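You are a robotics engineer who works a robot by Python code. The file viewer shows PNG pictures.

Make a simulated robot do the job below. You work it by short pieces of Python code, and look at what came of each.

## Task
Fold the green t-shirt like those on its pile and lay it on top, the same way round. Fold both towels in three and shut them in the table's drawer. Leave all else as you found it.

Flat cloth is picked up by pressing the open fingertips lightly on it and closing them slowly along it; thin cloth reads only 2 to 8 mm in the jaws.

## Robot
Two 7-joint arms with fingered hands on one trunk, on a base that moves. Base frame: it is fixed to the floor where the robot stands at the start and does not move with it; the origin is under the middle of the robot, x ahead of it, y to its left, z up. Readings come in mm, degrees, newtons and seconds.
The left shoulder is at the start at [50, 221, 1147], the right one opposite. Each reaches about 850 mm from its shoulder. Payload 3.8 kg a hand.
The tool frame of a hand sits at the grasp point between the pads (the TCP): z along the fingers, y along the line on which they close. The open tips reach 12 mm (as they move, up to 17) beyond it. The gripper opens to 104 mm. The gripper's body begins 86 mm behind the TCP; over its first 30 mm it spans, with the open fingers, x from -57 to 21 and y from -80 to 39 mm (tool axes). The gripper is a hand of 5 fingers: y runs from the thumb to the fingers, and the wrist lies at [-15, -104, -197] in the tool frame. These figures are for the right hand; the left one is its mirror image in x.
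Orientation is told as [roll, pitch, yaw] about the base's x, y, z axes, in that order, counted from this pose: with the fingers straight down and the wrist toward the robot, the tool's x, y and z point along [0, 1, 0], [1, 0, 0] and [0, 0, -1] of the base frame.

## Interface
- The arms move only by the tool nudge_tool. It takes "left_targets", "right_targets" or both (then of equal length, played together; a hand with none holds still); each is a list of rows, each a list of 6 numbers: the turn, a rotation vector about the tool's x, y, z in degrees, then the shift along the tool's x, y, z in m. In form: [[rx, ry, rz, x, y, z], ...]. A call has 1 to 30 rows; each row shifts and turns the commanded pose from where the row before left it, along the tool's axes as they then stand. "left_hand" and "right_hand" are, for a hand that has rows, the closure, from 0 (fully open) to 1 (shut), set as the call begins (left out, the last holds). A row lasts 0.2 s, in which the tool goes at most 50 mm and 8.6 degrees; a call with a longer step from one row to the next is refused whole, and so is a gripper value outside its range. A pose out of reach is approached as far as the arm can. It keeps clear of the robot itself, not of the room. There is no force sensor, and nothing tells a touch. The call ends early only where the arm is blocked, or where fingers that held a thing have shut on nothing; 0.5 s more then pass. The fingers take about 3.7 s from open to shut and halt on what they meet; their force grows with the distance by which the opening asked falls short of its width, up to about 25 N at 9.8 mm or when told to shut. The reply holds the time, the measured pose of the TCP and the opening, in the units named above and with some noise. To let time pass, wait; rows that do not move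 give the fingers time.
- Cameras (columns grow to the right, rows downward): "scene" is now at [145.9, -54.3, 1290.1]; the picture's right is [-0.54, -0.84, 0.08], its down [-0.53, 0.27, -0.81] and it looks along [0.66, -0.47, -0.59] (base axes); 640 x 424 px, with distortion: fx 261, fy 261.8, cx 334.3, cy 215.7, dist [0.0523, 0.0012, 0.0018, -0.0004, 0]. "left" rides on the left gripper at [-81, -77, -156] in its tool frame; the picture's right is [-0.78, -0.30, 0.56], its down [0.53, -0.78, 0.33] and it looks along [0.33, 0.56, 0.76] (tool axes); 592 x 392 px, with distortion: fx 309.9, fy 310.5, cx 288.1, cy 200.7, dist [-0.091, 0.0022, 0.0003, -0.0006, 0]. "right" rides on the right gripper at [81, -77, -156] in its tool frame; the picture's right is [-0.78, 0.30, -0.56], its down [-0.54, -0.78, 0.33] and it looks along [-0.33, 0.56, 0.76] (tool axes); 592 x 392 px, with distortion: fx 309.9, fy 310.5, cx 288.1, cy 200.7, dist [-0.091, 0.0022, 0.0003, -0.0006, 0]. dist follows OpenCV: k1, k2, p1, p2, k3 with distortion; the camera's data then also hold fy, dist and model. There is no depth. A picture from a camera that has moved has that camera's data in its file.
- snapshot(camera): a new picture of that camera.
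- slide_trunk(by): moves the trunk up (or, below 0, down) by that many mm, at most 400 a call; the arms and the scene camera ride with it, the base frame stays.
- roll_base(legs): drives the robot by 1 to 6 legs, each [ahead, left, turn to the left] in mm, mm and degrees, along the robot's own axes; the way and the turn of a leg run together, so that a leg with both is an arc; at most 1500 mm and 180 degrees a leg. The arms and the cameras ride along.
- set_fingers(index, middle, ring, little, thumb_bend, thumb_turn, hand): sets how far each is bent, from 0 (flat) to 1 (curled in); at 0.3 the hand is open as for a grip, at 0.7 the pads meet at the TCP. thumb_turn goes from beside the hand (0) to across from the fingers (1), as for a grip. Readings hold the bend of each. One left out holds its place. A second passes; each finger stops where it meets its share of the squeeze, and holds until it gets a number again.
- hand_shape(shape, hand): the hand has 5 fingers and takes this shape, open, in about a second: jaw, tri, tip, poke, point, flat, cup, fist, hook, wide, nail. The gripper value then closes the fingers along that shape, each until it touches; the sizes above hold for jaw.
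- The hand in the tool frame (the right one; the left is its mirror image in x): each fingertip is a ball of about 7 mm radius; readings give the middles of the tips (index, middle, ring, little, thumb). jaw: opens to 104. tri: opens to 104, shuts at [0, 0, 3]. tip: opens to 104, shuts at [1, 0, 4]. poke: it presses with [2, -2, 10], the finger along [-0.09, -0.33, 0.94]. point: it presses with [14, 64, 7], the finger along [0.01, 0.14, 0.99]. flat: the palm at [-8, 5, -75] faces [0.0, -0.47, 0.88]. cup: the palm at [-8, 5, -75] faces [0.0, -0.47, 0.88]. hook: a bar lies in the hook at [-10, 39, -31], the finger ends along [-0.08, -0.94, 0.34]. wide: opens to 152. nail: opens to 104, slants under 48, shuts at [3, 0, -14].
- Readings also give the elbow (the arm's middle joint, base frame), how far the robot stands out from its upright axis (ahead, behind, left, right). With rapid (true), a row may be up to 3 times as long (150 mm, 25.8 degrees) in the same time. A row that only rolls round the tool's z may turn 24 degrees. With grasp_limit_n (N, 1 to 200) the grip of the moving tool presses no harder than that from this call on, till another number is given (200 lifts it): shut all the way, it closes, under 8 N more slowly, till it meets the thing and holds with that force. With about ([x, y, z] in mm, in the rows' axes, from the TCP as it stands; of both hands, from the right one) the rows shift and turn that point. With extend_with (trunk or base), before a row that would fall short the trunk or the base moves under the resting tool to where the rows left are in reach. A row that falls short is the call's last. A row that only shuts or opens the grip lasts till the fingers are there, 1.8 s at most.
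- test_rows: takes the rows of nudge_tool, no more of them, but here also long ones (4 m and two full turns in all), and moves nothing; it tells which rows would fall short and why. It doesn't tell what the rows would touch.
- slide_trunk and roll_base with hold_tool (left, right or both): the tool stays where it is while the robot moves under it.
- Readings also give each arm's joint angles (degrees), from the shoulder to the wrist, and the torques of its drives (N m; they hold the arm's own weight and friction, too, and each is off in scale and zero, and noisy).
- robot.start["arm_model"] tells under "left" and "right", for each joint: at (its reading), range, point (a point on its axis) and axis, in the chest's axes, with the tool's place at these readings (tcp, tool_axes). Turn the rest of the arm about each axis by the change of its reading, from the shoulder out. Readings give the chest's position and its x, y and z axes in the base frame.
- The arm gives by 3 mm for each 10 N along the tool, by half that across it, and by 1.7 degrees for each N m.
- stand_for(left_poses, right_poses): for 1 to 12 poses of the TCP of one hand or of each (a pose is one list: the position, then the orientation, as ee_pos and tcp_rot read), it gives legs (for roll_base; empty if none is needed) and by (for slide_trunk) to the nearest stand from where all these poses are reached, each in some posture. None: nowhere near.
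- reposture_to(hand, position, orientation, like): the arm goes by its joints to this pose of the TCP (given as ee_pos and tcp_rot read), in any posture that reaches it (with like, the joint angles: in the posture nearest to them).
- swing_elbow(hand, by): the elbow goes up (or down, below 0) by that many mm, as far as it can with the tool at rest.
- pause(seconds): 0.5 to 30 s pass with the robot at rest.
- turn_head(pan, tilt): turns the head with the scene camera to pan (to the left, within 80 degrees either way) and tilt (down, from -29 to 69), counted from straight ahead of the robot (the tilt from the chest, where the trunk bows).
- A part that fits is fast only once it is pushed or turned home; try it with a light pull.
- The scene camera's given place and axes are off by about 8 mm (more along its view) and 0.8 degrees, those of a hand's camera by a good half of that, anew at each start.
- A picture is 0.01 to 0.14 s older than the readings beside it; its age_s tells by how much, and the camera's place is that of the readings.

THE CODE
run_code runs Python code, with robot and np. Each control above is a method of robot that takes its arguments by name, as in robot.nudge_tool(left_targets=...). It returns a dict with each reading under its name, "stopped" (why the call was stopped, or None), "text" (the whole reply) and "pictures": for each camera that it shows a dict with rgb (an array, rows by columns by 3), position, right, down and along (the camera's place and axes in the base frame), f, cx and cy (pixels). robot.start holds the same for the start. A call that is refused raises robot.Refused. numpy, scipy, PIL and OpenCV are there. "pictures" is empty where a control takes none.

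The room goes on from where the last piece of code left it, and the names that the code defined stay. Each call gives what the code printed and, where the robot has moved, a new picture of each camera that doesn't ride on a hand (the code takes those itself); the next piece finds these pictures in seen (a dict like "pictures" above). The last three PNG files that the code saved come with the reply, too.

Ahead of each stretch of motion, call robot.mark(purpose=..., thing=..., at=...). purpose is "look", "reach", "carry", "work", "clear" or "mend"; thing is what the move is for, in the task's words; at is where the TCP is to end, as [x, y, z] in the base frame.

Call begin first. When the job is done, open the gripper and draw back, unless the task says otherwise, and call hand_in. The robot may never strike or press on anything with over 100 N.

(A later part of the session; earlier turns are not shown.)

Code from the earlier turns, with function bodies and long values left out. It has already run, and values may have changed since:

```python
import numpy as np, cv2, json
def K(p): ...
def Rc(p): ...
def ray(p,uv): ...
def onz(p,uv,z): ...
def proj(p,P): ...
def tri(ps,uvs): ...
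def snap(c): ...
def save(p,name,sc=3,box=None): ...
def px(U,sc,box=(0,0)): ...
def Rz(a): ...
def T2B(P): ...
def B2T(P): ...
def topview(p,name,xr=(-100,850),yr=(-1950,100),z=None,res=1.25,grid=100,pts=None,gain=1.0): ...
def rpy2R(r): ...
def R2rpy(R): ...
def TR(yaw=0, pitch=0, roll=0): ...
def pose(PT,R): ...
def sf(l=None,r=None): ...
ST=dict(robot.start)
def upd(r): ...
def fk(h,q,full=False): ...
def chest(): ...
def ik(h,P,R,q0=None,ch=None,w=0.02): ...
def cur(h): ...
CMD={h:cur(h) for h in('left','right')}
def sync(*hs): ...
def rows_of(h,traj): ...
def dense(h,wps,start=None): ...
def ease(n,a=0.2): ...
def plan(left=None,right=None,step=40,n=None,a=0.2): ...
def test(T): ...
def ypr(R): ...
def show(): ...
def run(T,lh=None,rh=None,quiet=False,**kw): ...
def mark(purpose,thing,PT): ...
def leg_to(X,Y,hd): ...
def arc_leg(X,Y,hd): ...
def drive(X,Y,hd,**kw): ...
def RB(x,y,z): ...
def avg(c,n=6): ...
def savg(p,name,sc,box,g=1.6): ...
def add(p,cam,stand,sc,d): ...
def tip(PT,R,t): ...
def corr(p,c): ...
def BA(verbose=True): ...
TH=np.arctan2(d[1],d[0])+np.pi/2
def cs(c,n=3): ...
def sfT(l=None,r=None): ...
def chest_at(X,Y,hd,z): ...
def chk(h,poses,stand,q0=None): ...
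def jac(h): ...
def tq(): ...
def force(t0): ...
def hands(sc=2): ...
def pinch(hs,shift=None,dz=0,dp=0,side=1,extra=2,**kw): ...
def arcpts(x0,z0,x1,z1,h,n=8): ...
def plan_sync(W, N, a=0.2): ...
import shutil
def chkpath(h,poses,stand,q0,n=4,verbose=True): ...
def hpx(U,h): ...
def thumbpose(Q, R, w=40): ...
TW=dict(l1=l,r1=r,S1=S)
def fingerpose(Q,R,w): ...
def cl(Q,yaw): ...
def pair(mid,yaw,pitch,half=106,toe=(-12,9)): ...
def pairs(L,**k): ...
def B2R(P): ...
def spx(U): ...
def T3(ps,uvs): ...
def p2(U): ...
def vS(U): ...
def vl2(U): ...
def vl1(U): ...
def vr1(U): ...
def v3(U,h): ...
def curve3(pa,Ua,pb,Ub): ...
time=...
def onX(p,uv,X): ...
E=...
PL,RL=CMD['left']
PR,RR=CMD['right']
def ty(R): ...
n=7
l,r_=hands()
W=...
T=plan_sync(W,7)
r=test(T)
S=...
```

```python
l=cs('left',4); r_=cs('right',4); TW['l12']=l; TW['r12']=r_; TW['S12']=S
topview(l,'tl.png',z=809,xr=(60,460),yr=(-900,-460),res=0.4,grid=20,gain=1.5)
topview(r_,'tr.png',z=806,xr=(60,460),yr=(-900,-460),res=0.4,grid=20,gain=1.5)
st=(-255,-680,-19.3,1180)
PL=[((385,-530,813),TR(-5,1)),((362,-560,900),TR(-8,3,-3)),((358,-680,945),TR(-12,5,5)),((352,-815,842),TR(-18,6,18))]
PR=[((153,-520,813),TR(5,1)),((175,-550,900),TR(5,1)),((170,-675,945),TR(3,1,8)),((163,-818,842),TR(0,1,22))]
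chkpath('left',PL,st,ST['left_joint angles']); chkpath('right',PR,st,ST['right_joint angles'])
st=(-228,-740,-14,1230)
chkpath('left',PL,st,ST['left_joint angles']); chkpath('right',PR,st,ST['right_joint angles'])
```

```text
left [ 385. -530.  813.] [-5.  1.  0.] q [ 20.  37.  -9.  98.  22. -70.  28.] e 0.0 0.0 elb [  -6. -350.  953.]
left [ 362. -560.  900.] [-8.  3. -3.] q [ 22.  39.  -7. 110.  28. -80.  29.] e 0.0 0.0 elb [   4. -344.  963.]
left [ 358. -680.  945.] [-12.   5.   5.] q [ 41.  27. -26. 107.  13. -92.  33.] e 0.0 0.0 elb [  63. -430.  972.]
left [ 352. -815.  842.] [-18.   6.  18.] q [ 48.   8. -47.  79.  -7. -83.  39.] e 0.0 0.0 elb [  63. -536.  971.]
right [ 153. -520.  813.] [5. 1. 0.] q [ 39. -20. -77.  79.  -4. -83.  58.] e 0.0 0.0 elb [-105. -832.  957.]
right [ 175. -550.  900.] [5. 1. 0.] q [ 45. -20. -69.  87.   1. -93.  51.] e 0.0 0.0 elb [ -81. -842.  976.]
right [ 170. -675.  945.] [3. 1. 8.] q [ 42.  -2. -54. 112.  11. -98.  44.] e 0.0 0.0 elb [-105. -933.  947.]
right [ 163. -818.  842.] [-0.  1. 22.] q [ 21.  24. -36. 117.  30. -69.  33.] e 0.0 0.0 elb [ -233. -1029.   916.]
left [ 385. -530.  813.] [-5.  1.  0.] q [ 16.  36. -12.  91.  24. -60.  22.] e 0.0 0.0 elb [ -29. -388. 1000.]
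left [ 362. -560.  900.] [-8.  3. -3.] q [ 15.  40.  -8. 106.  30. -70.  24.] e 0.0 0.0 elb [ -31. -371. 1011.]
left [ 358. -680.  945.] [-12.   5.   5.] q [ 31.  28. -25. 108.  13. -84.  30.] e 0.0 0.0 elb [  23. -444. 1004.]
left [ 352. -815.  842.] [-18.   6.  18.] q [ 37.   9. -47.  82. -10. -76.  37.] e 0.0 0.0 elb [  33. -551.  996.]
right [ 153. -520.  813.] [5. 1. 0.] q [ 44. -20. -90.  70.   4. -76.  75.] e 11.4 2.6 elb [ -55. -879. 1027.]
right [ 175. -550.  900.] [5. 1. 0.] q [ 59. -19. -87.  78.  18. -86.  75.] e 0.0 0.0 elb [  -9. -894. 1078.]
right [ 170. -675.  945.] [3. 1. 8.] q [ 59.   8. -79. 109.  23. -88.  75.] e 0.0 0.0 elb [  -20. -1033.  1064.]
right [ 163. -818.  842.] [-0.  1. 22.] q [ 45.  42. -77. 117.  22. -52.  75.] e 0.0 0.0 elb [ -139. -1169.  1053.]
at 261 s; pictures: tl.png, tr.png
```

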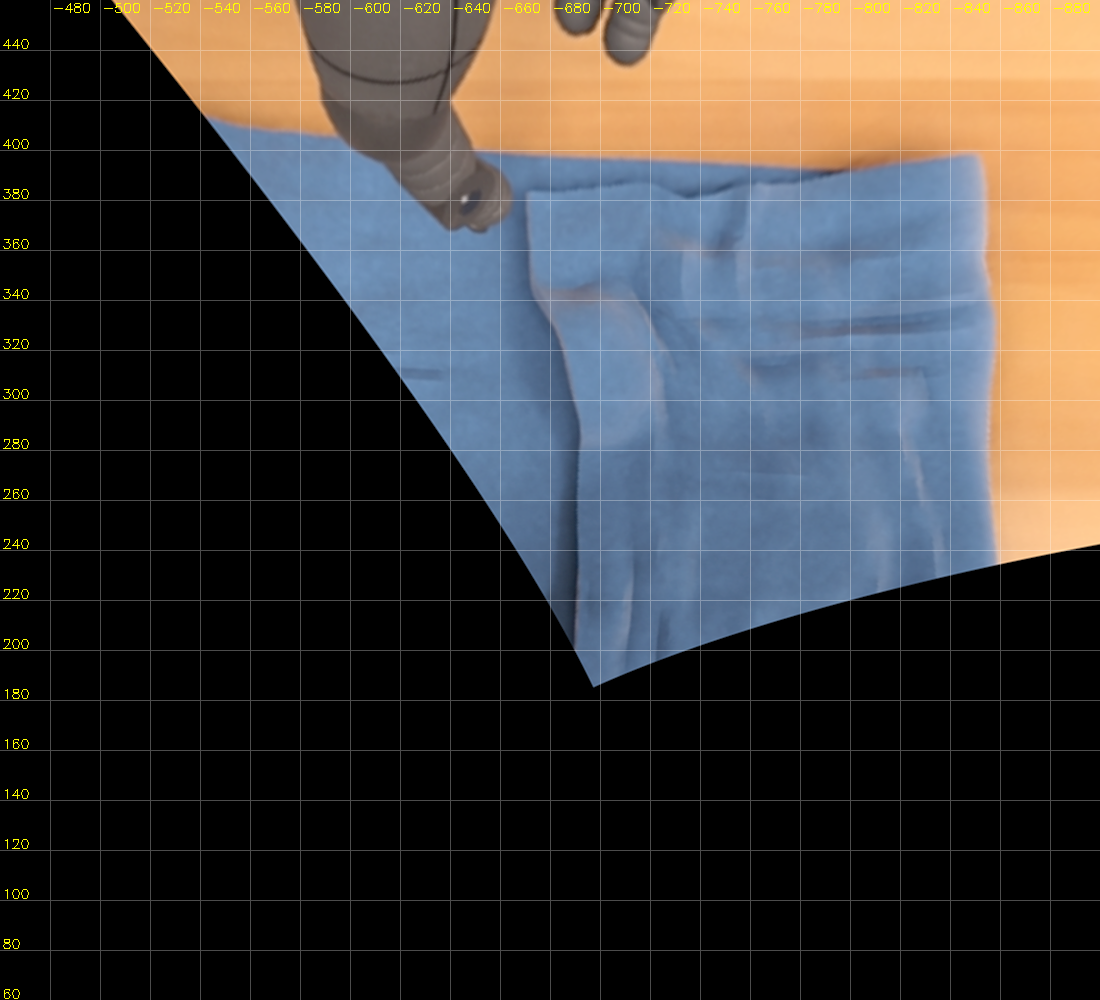

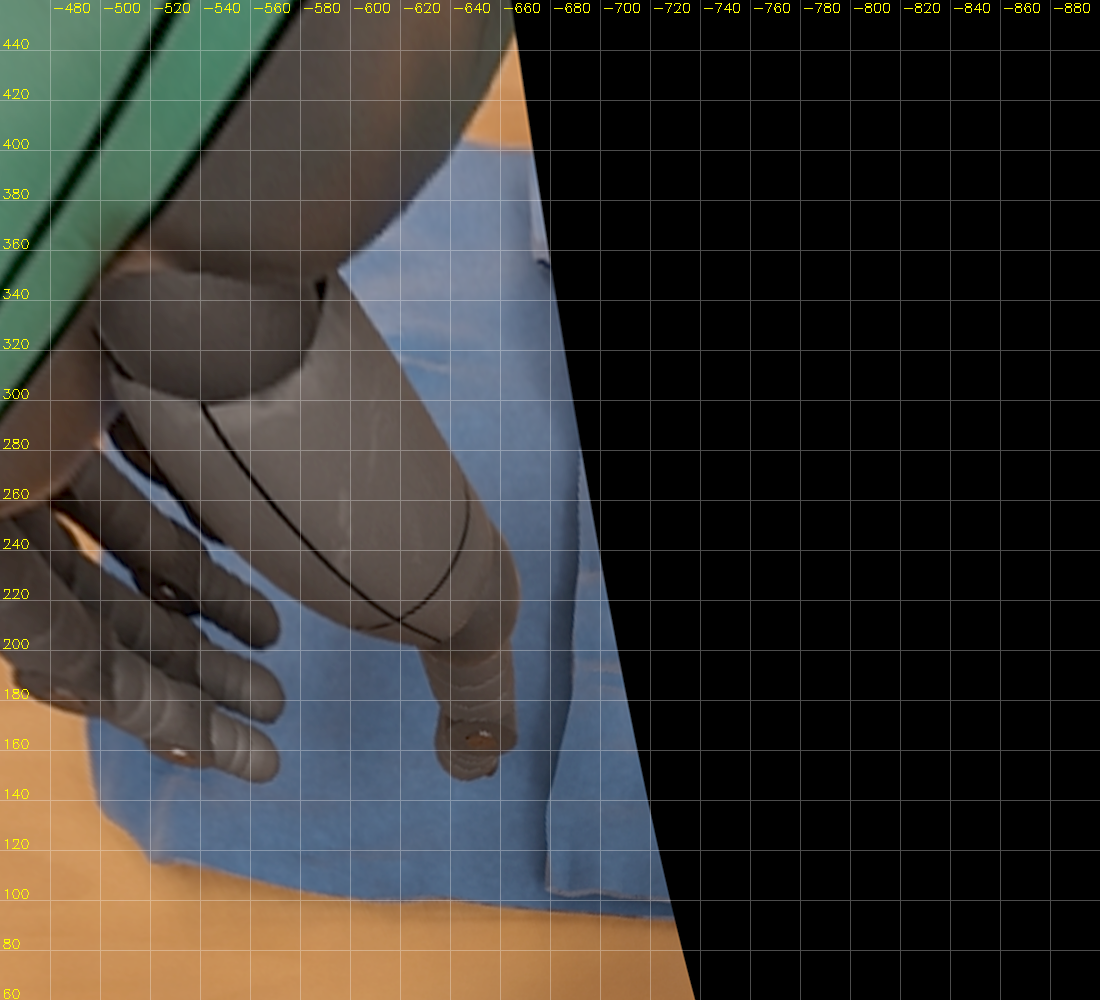

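```python
W={'left':[((382,-600,918),TR(-20,0,-3)),((386,-532,930),TR(-3,1))],'right':[((132,-580,915),TR(45,0)),((153,-522,930),TR(5,1))]}
T=plan_sync(W,13); r=test(T)
mark('reach','blue towel',(386,-532,845))
if 'every row' in r['text']:
    run(T,quiet=True); upd(robot.slide_trunk(by=-85)); sync(); show()
    l=cs('left',4); r_=cs('right',4); TW['l13']=l; TW['r13']=r_
    topview(l,'tl.png',z=805,xr=(290,470),yr=(-640,-460),res=0.2,grid=20,gain=1.5)
    topview(r_,'tr.png',z=806,xr=(70,250),yr=(-620,-440),res=0.2,grid=20,gain=1.5); hands()
```

```text
every row is in reach
left fingertips at the last pose, as now bent (base frame): [[979.0, -635.0, 926.0], [986.0, -619.0, 926.0], [992.0, -604.0, 930.0], [1000.0, -591.0, 942.0], [929.0, -608.0, 926.0]]
right fingertips at the last pose, as now bent (base frame): [[767.0, -534.0, 925.0], [763.0, -550.0, 925.0], [758.0, -567.0, 929.0], [756.0, -582.0, 941.0], [710.0, -526.0, 925.0]]
left T [ 387.  -531.4  846.8] ypr [-3.4  1.2  0.4] err [0. 0. 0.] w 41.0 q [ 22.  36.  -7. 100.  21. -76.  28.] elb [   1. -359.  954.]
right T [ 153.1 -521.2  844.5] ypr [ 5.3  1.3 -0.1] err [0. 0. 0.] w 43.3 q [ 59. -18. -88.  81.  16. -85.  71.] elb [ -48. -861. 1015.]
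t 265.6 base T [-254.8 -680. ] -19.3 chest [-253.3 -681.3 1181.6] bow 6.2 [-254.0, 203.0] None
at 266 s; pictures: scene, tl.png, tr.png, h.png
```

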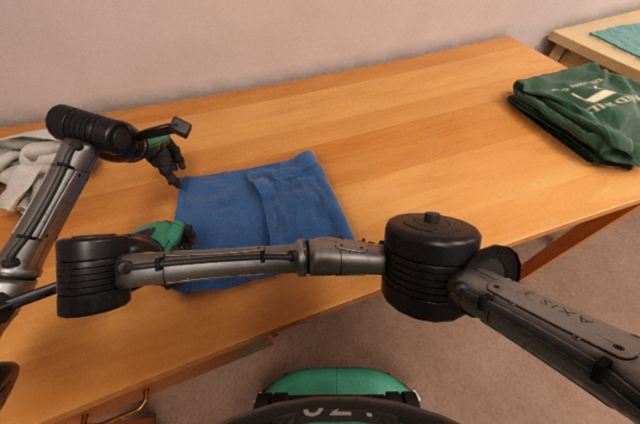

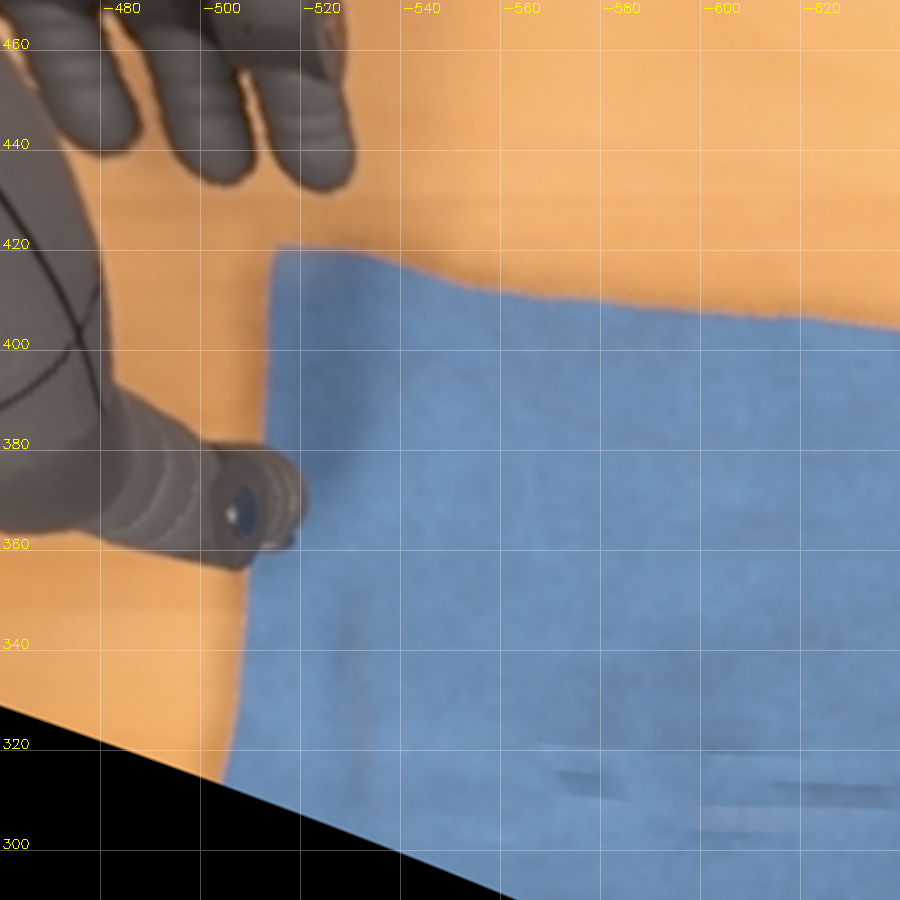

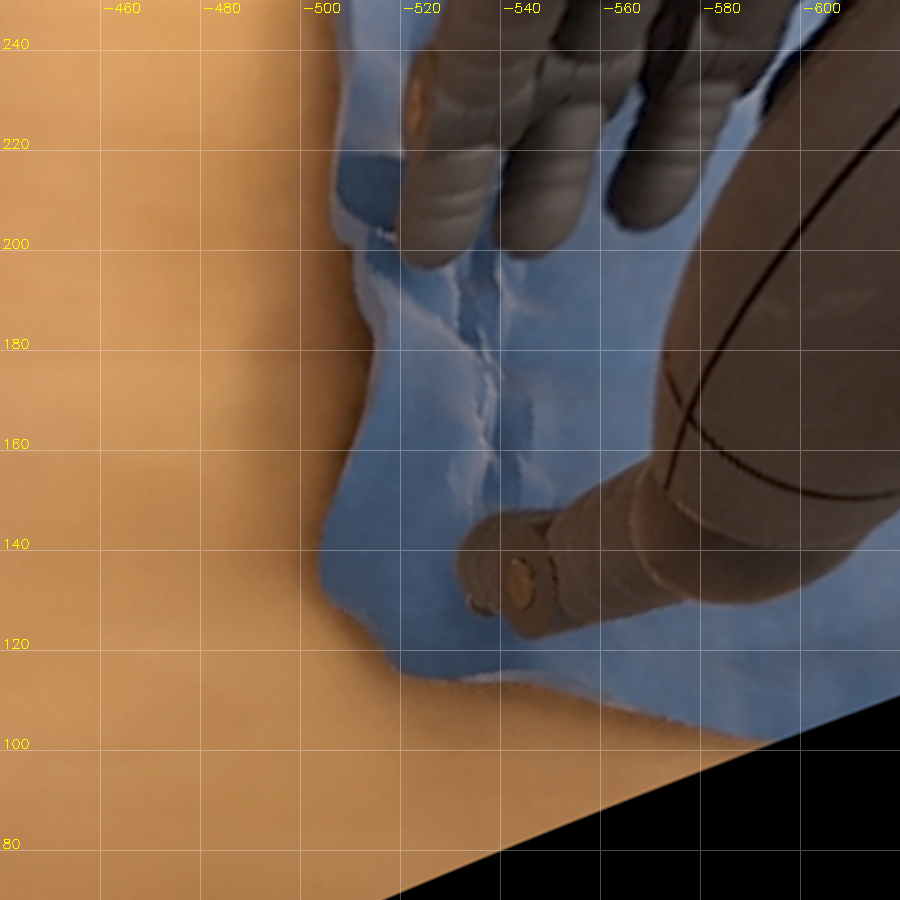

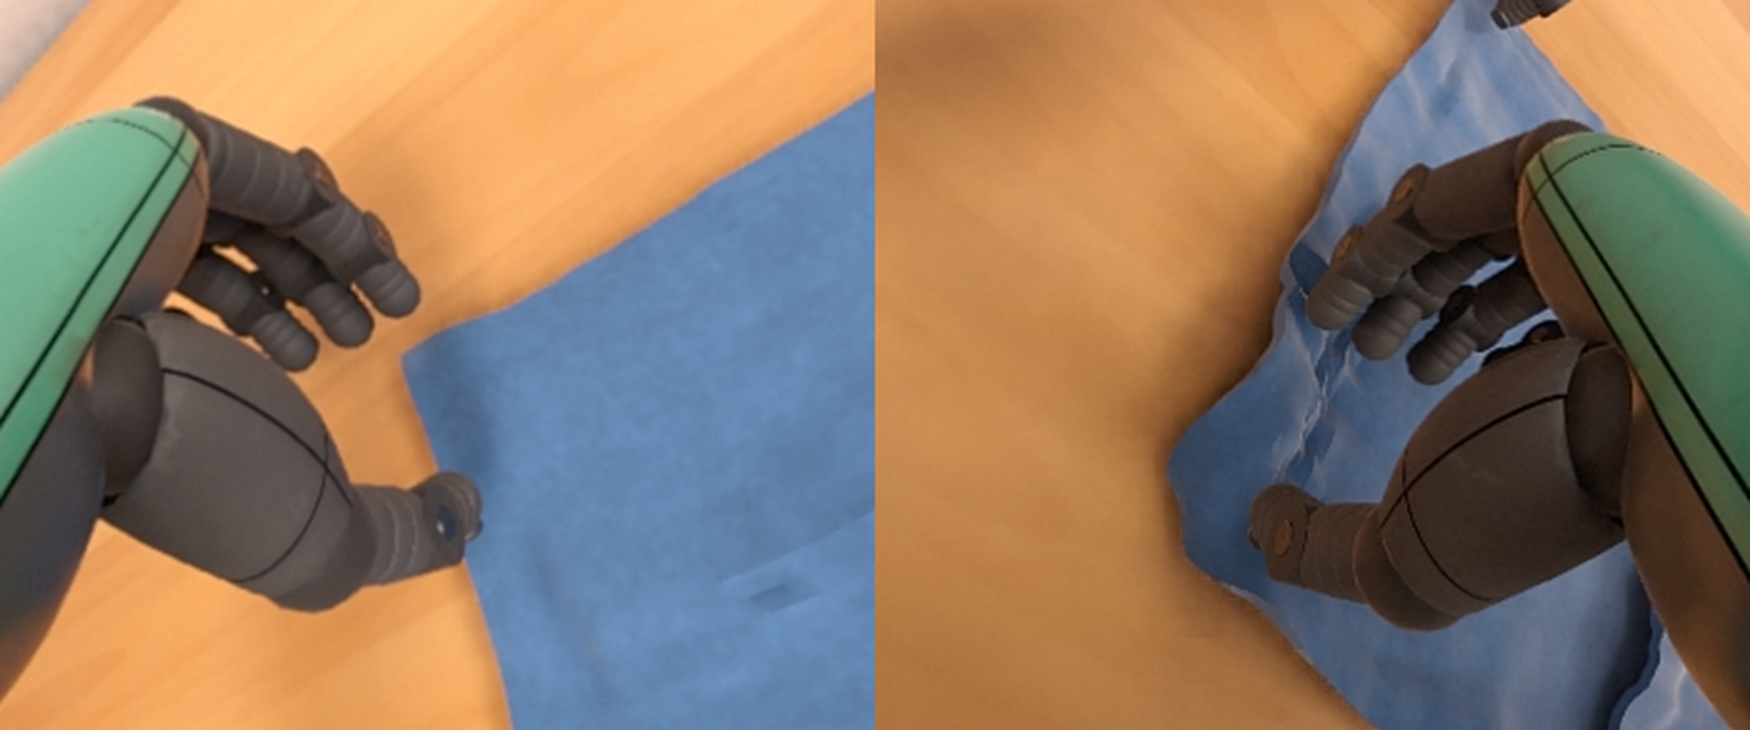

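```python
PL,RL=fingerpose((409,-531,809),TR(-3,1),41); PL[2]=813.5
PR,RR=thumbpose((125,-523,809),TR(4,0.5),43); PR[2]=813.5
print(PL,PR)
mark('reach','blue towel',PL)
run(plan_sync({'left':[(PL+[0,0,14],RL),(PL,RL)],'right':[(PR+[0,0,14],RR),(PR,RR)]},4))
hands(); shutil.copy('h.png','h0.png')
```

```text
[ 381.  -529.5  813.5] [ 153.9 -521.   813.5]
left T [ 381.1 -530.   815.7] ypr [-2.8  1.2 -0.1] err [ 0.1 -0.4  2.2] w 41.8 q [ 18.  35.  -7.  99.  19. -71.  28.] elb [ -11. -359.  947.]
right T [ 153.7 -520.9  815.4] ypr [4.  0.6 0.2] err [-0.2  0.1  1.9] w 43.3 q [ 56. -19. -90.  77.  14. -82.  73.] elb [ -56. -856. 1006.]
t 266.8 base T [-254.9 -679.9] -19.3 chest [-254.2 -681.7 1181.9] bow 6.2 [-254.0, 203.0] None
at 267 s; pictures: scene, h.png, h0.png
```

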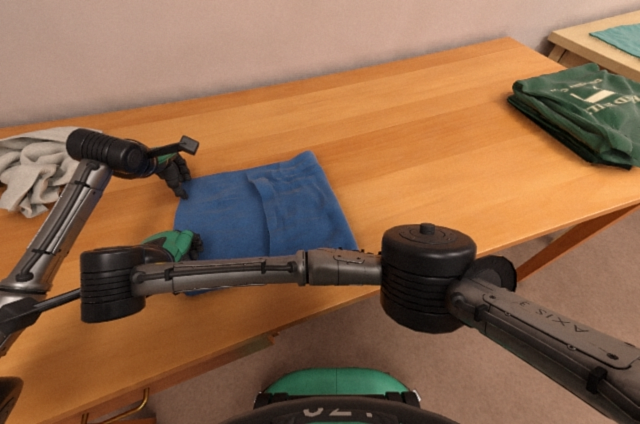

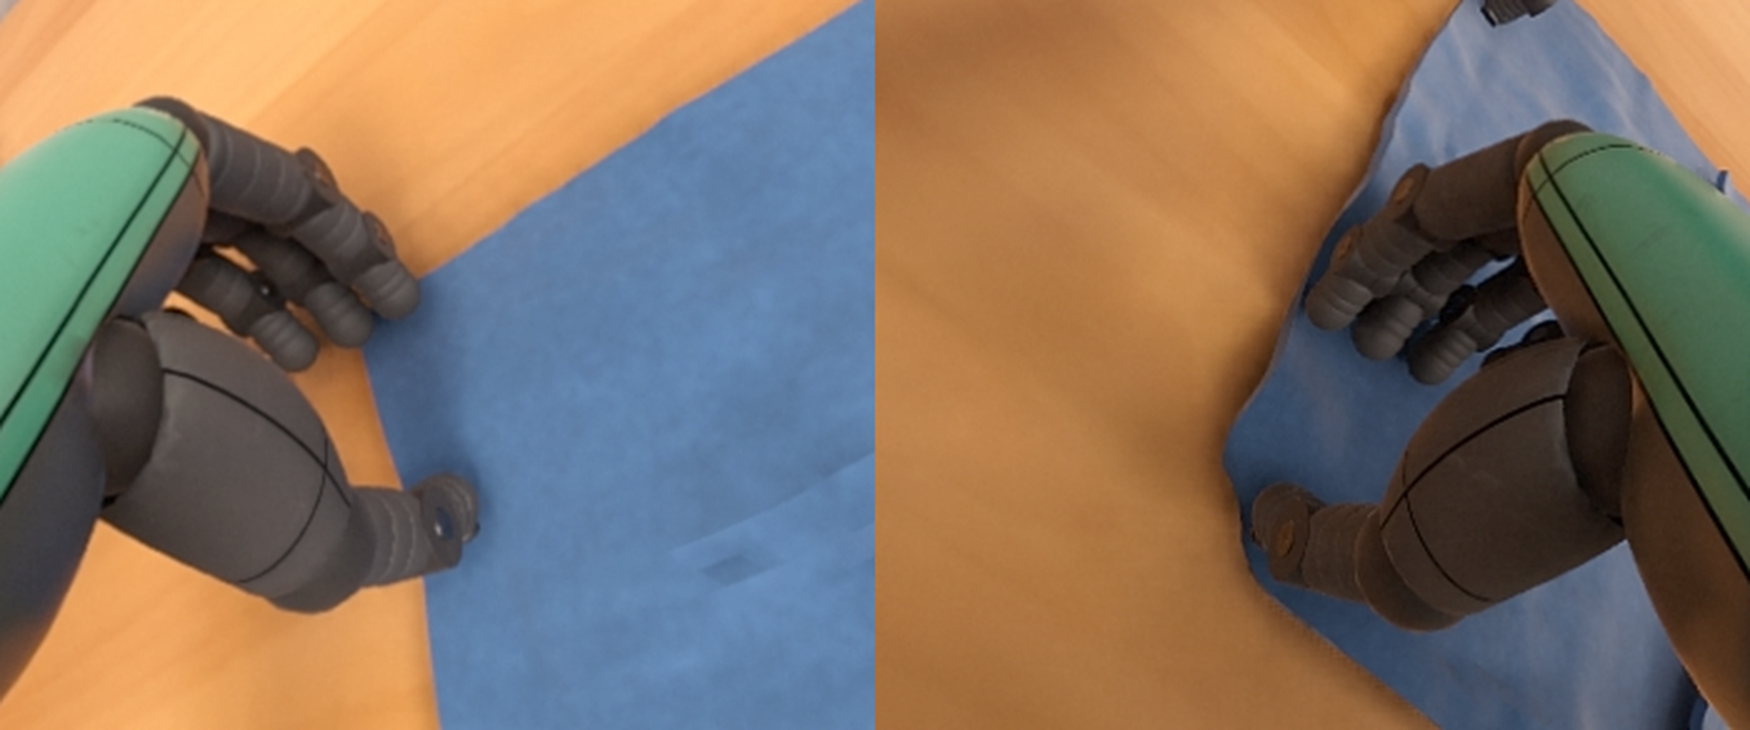

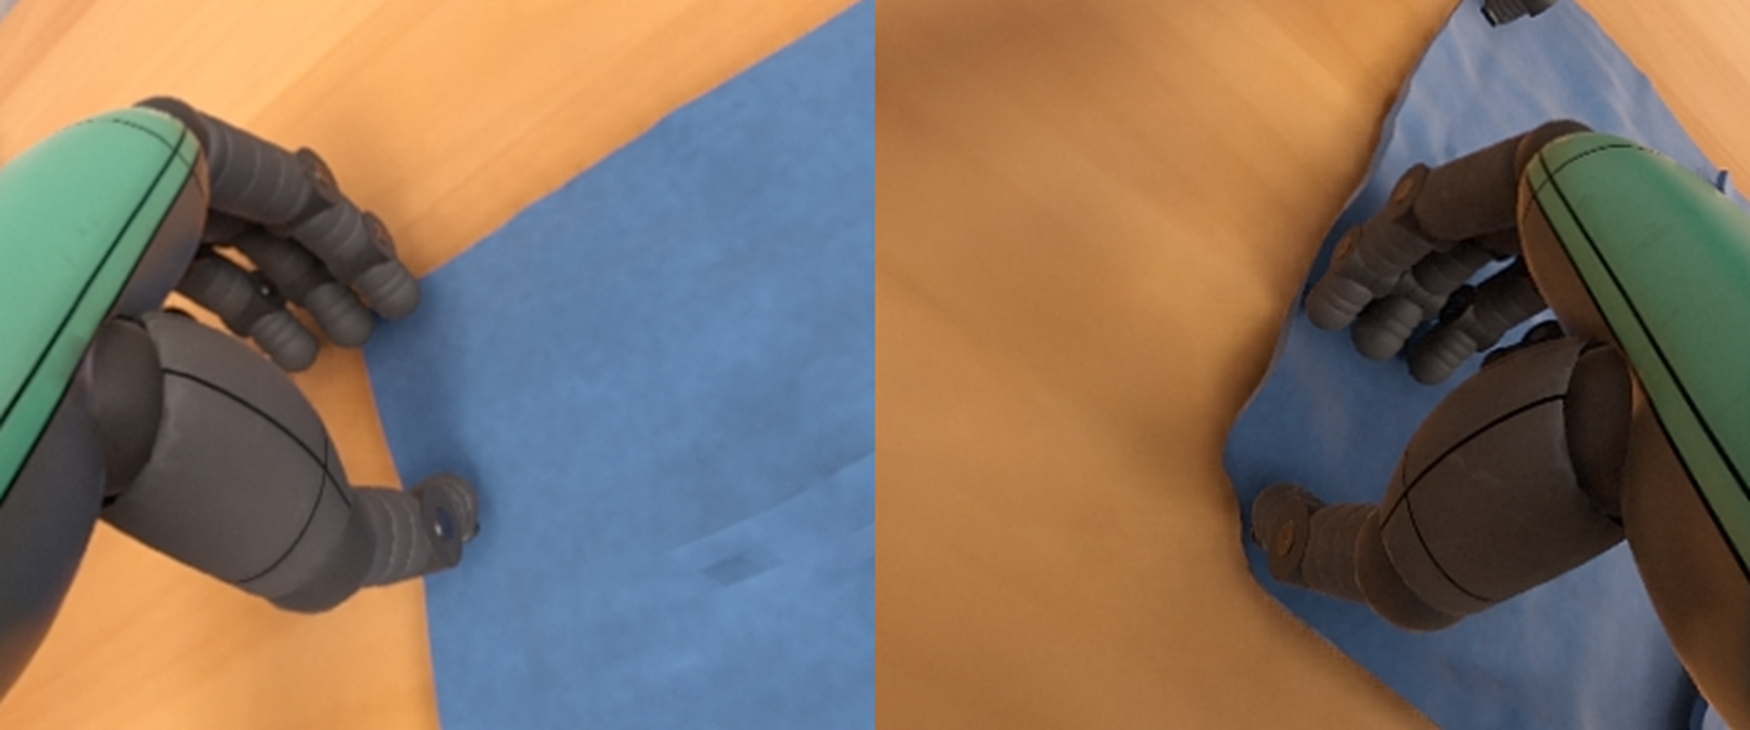

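```python
mark('work','blue towel',CMD['left'][0])
pinch(['left','right'],side={'left':-0.9,'right':0.9},dz=0.3)
hands()
```

```text
left T [ 363.1 -528.8  815.9] ypr [-2.8  1.2 -0.1] err [-1.3 -0.1  2.1] w 0.0 q [ 15.  35.  -6. 103.  19. -72.  30.] elb [ -25. -351.  945.]
right T [ 169.8 -519.3  815.8] ypr [4.  0.6 0.2] err [-1.3  0.5  2. ] w 0.0 q [ 59. -20. -90.  73.  17. -79.  72.] elb [ -50. -850. 1017.]
t 269.3 base T [-255.  -679.9] -19.3 chest [-254.8 -681.6 1181.9] bow 6.2 [-254.0, 203.0] None
at 269 s; pictures: scene, h.png
```

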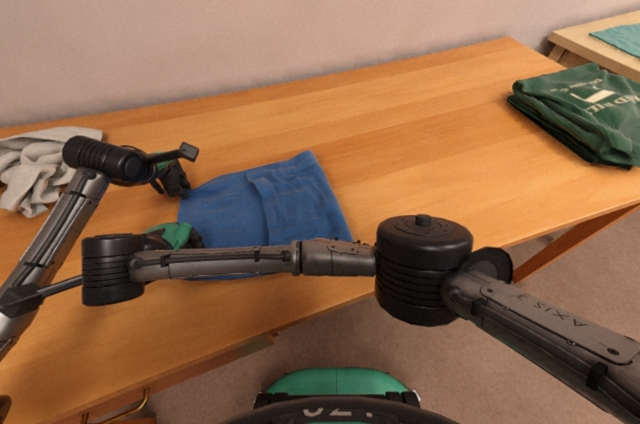

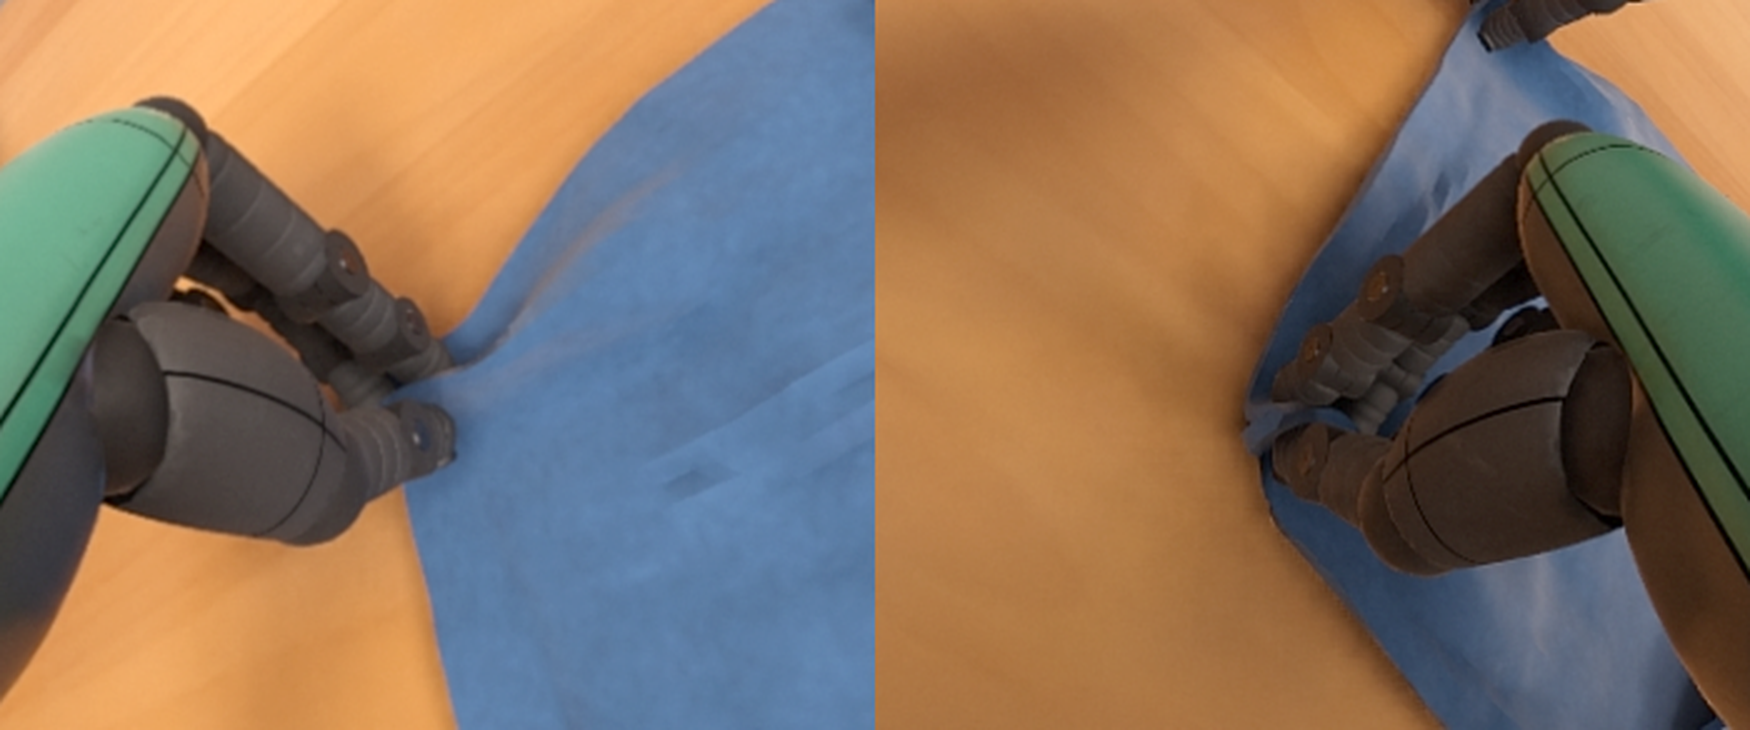

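```python
W={'left':[((362,-545,860),TR(-4,2,-2)),((358,-595,908),TR(-7,3,0))],'right':[((169,-537,862),TR(4,1,0)),((165,-588,912),TR(3,1,3))]}
T=plan_sync(W,8); r=test(T)
mark('work','blue towel',(340,-797,842))
if 'every row' in r['text']:
    run(T); hands(); S=cs('scene',3); savg(S,'s.png',3,(0,60,440,340),1.5)
```

```text
every row is in reach
left fingertips at the last pose, as now bent (base frame): [[909.0, -678.0, 901.0], [915.0, -661.0, 902.0], [919.0, -645.0, 906.0], [928.0, -631.0, 918.0], [898.0, -665.0, 901.0]]
right fingertips at the last pose, as now bent (base frame): [[731.0, -594.0, 907.0], [727.0, -610.0, 906.0], [720.0, -627.0, 908.0], [717.0, -642.0, 921.0], [715.0, -596.0, 908.0]]
left T [ 357.6 -594.4  905.8] ypr [-6.6  2.8 -0.2] err [-0.4  0.6 -2.2] w 0.0 q [ 26.  33. -11. 110.  19. -86.  31.] elb [  16. -379.  955.]
right T [ 165.8 -588.5  911.1] ypr [2.8 0.7 3. ] err [ 0.8 -0.5 -0.9] w 0.0 q [ 74.  -6. -87.  97.  33. -87.  78.] elb [ -18. -937. 1073.]
t 271.4 base T [-254.9 -679.9] -19.3 chest [-253.1 -681.3 1182.2] bow 6.2 [-254.0, 203.0] None
at 272 s; pictures: scene, h.png, s.png
```

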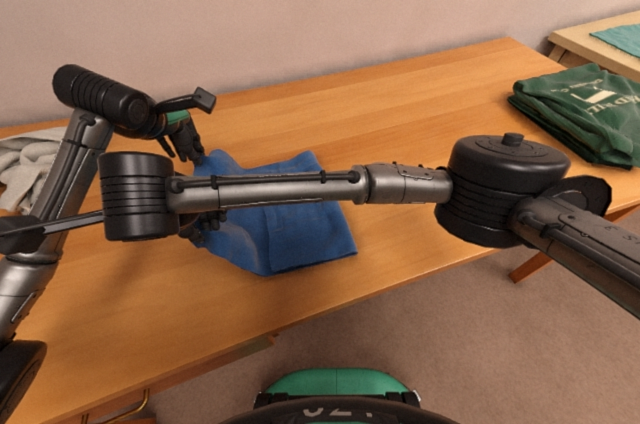

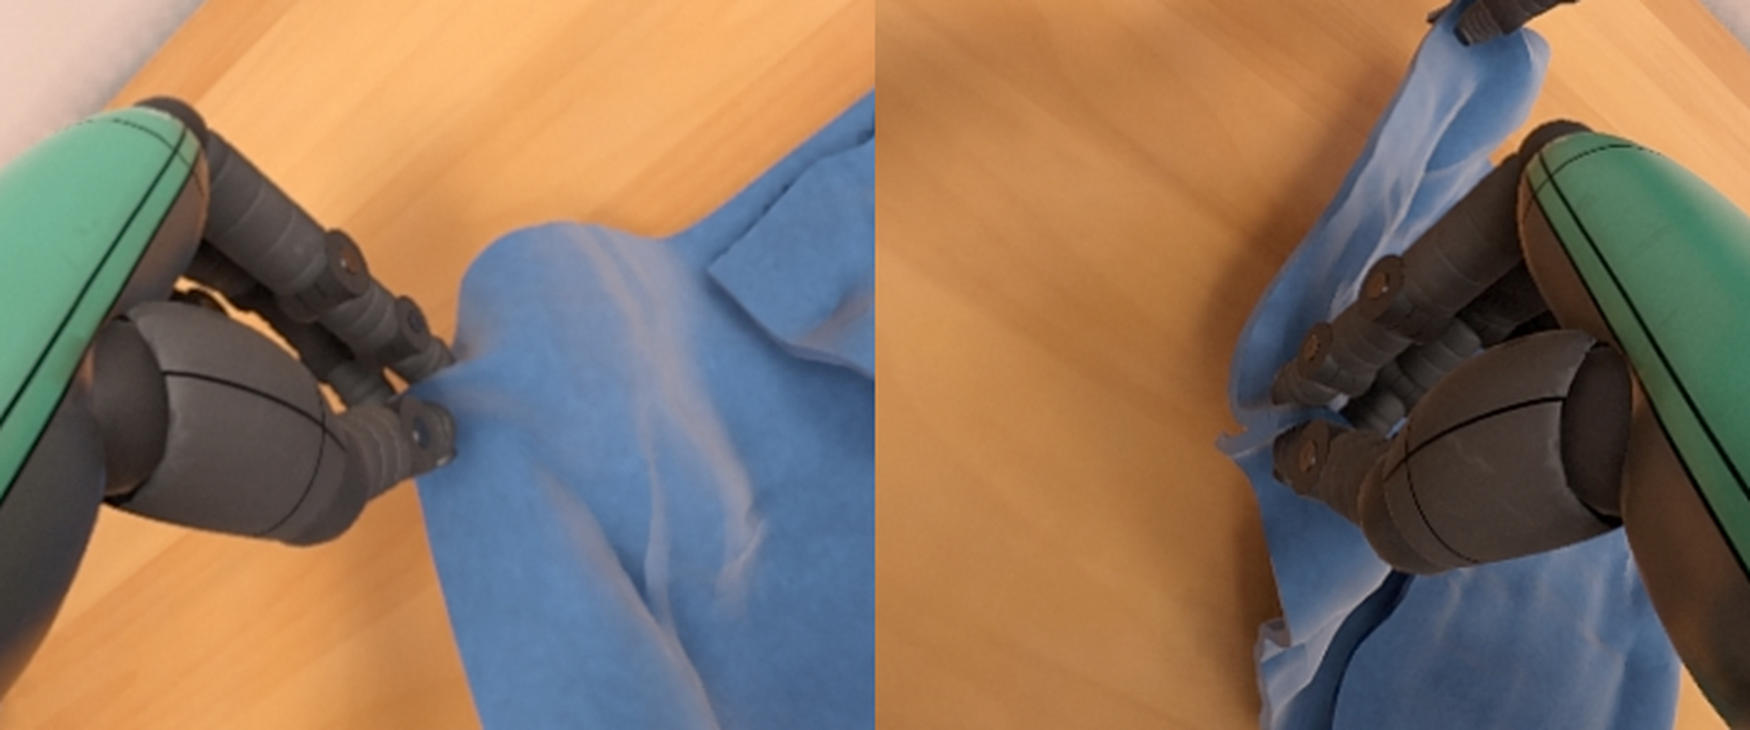

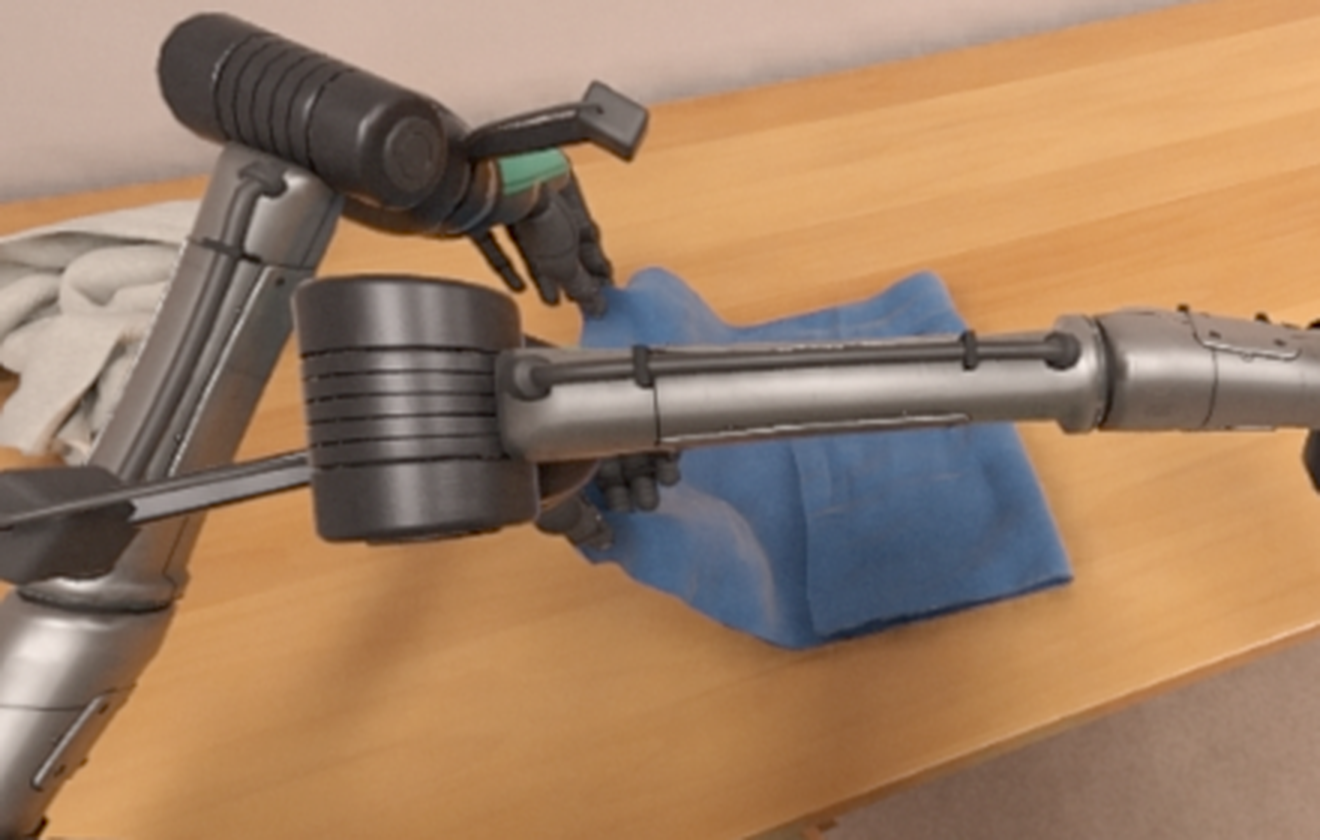

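```python
W={'left':[((352,-665,930),TR(-11,5,4)),((346,-735,912),TR(-14,6,10)),((342,-776,876),TR(-16,6,15)),((341,-792,842),TR(-17,6,18))],
   'right':[((159,-660,935),TR(2,1,8)),((153,-733,916),TR(1,1,14)),((149,-775,879),TR(0,1,19)),((148,-792,844),TR(0,1,22))]}
T=plan_sync(W,13); r=test(T)
if 'every row' in r['text']:
    run(T); time.sleep(0.4); l,r_=hands(); S=cs('scene',3); savg(S,'s.png',4,(140,80,460,340),1.5)
    topview(S,'t.png',z=812,xr=(0,500),yr=(-1000,-500),res=0.5,grid=50,gain=1.5)
```

```text
every row is in reach
left fingertips at the last pose, as now bent (base frame): [[830.0, -858.0, 834.0], [838.0, -843.0, 840.0], [843.0, -829.0, 849.0], [850.0, -820.0, 865.0], [821.0, -844.0, 836.0]]
right fingertips at the last pose, as now bent (base frame): [[648.0, -780.0, 842.0], [641.0, -797.0, 834.0], [635.0, -811.0, 831.0], [631.0, -829.0, 838.0], [634.0, -782.0, 840.0]]
left T [ 341.5 -793.1  839.9] ypr [-16.9   6.   17.6] err [ 0.5 -1.1 -2.1] w 0.0 q [ 43.  11. -44.  86.  -8. -84.  38.] elb [  50. -519.  958.]
right T [ 147.2 -792.6  842.6] ypr [-0.   0.7 21.9] err [-0.8 -0.6 -1.4] w 0.0 q [ 60.  43. -81. 119.  34. -52.  72.] elb [ -167. -1134.  1044.]
t 274.7 base T [-254.9 -679.9] -19.3 chest [-252.7 -681.4 1181.9] bow 6.3 [-254.0, 203.0] None
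at 275 s; pictures: scene, h.png, s.png, t.png
```

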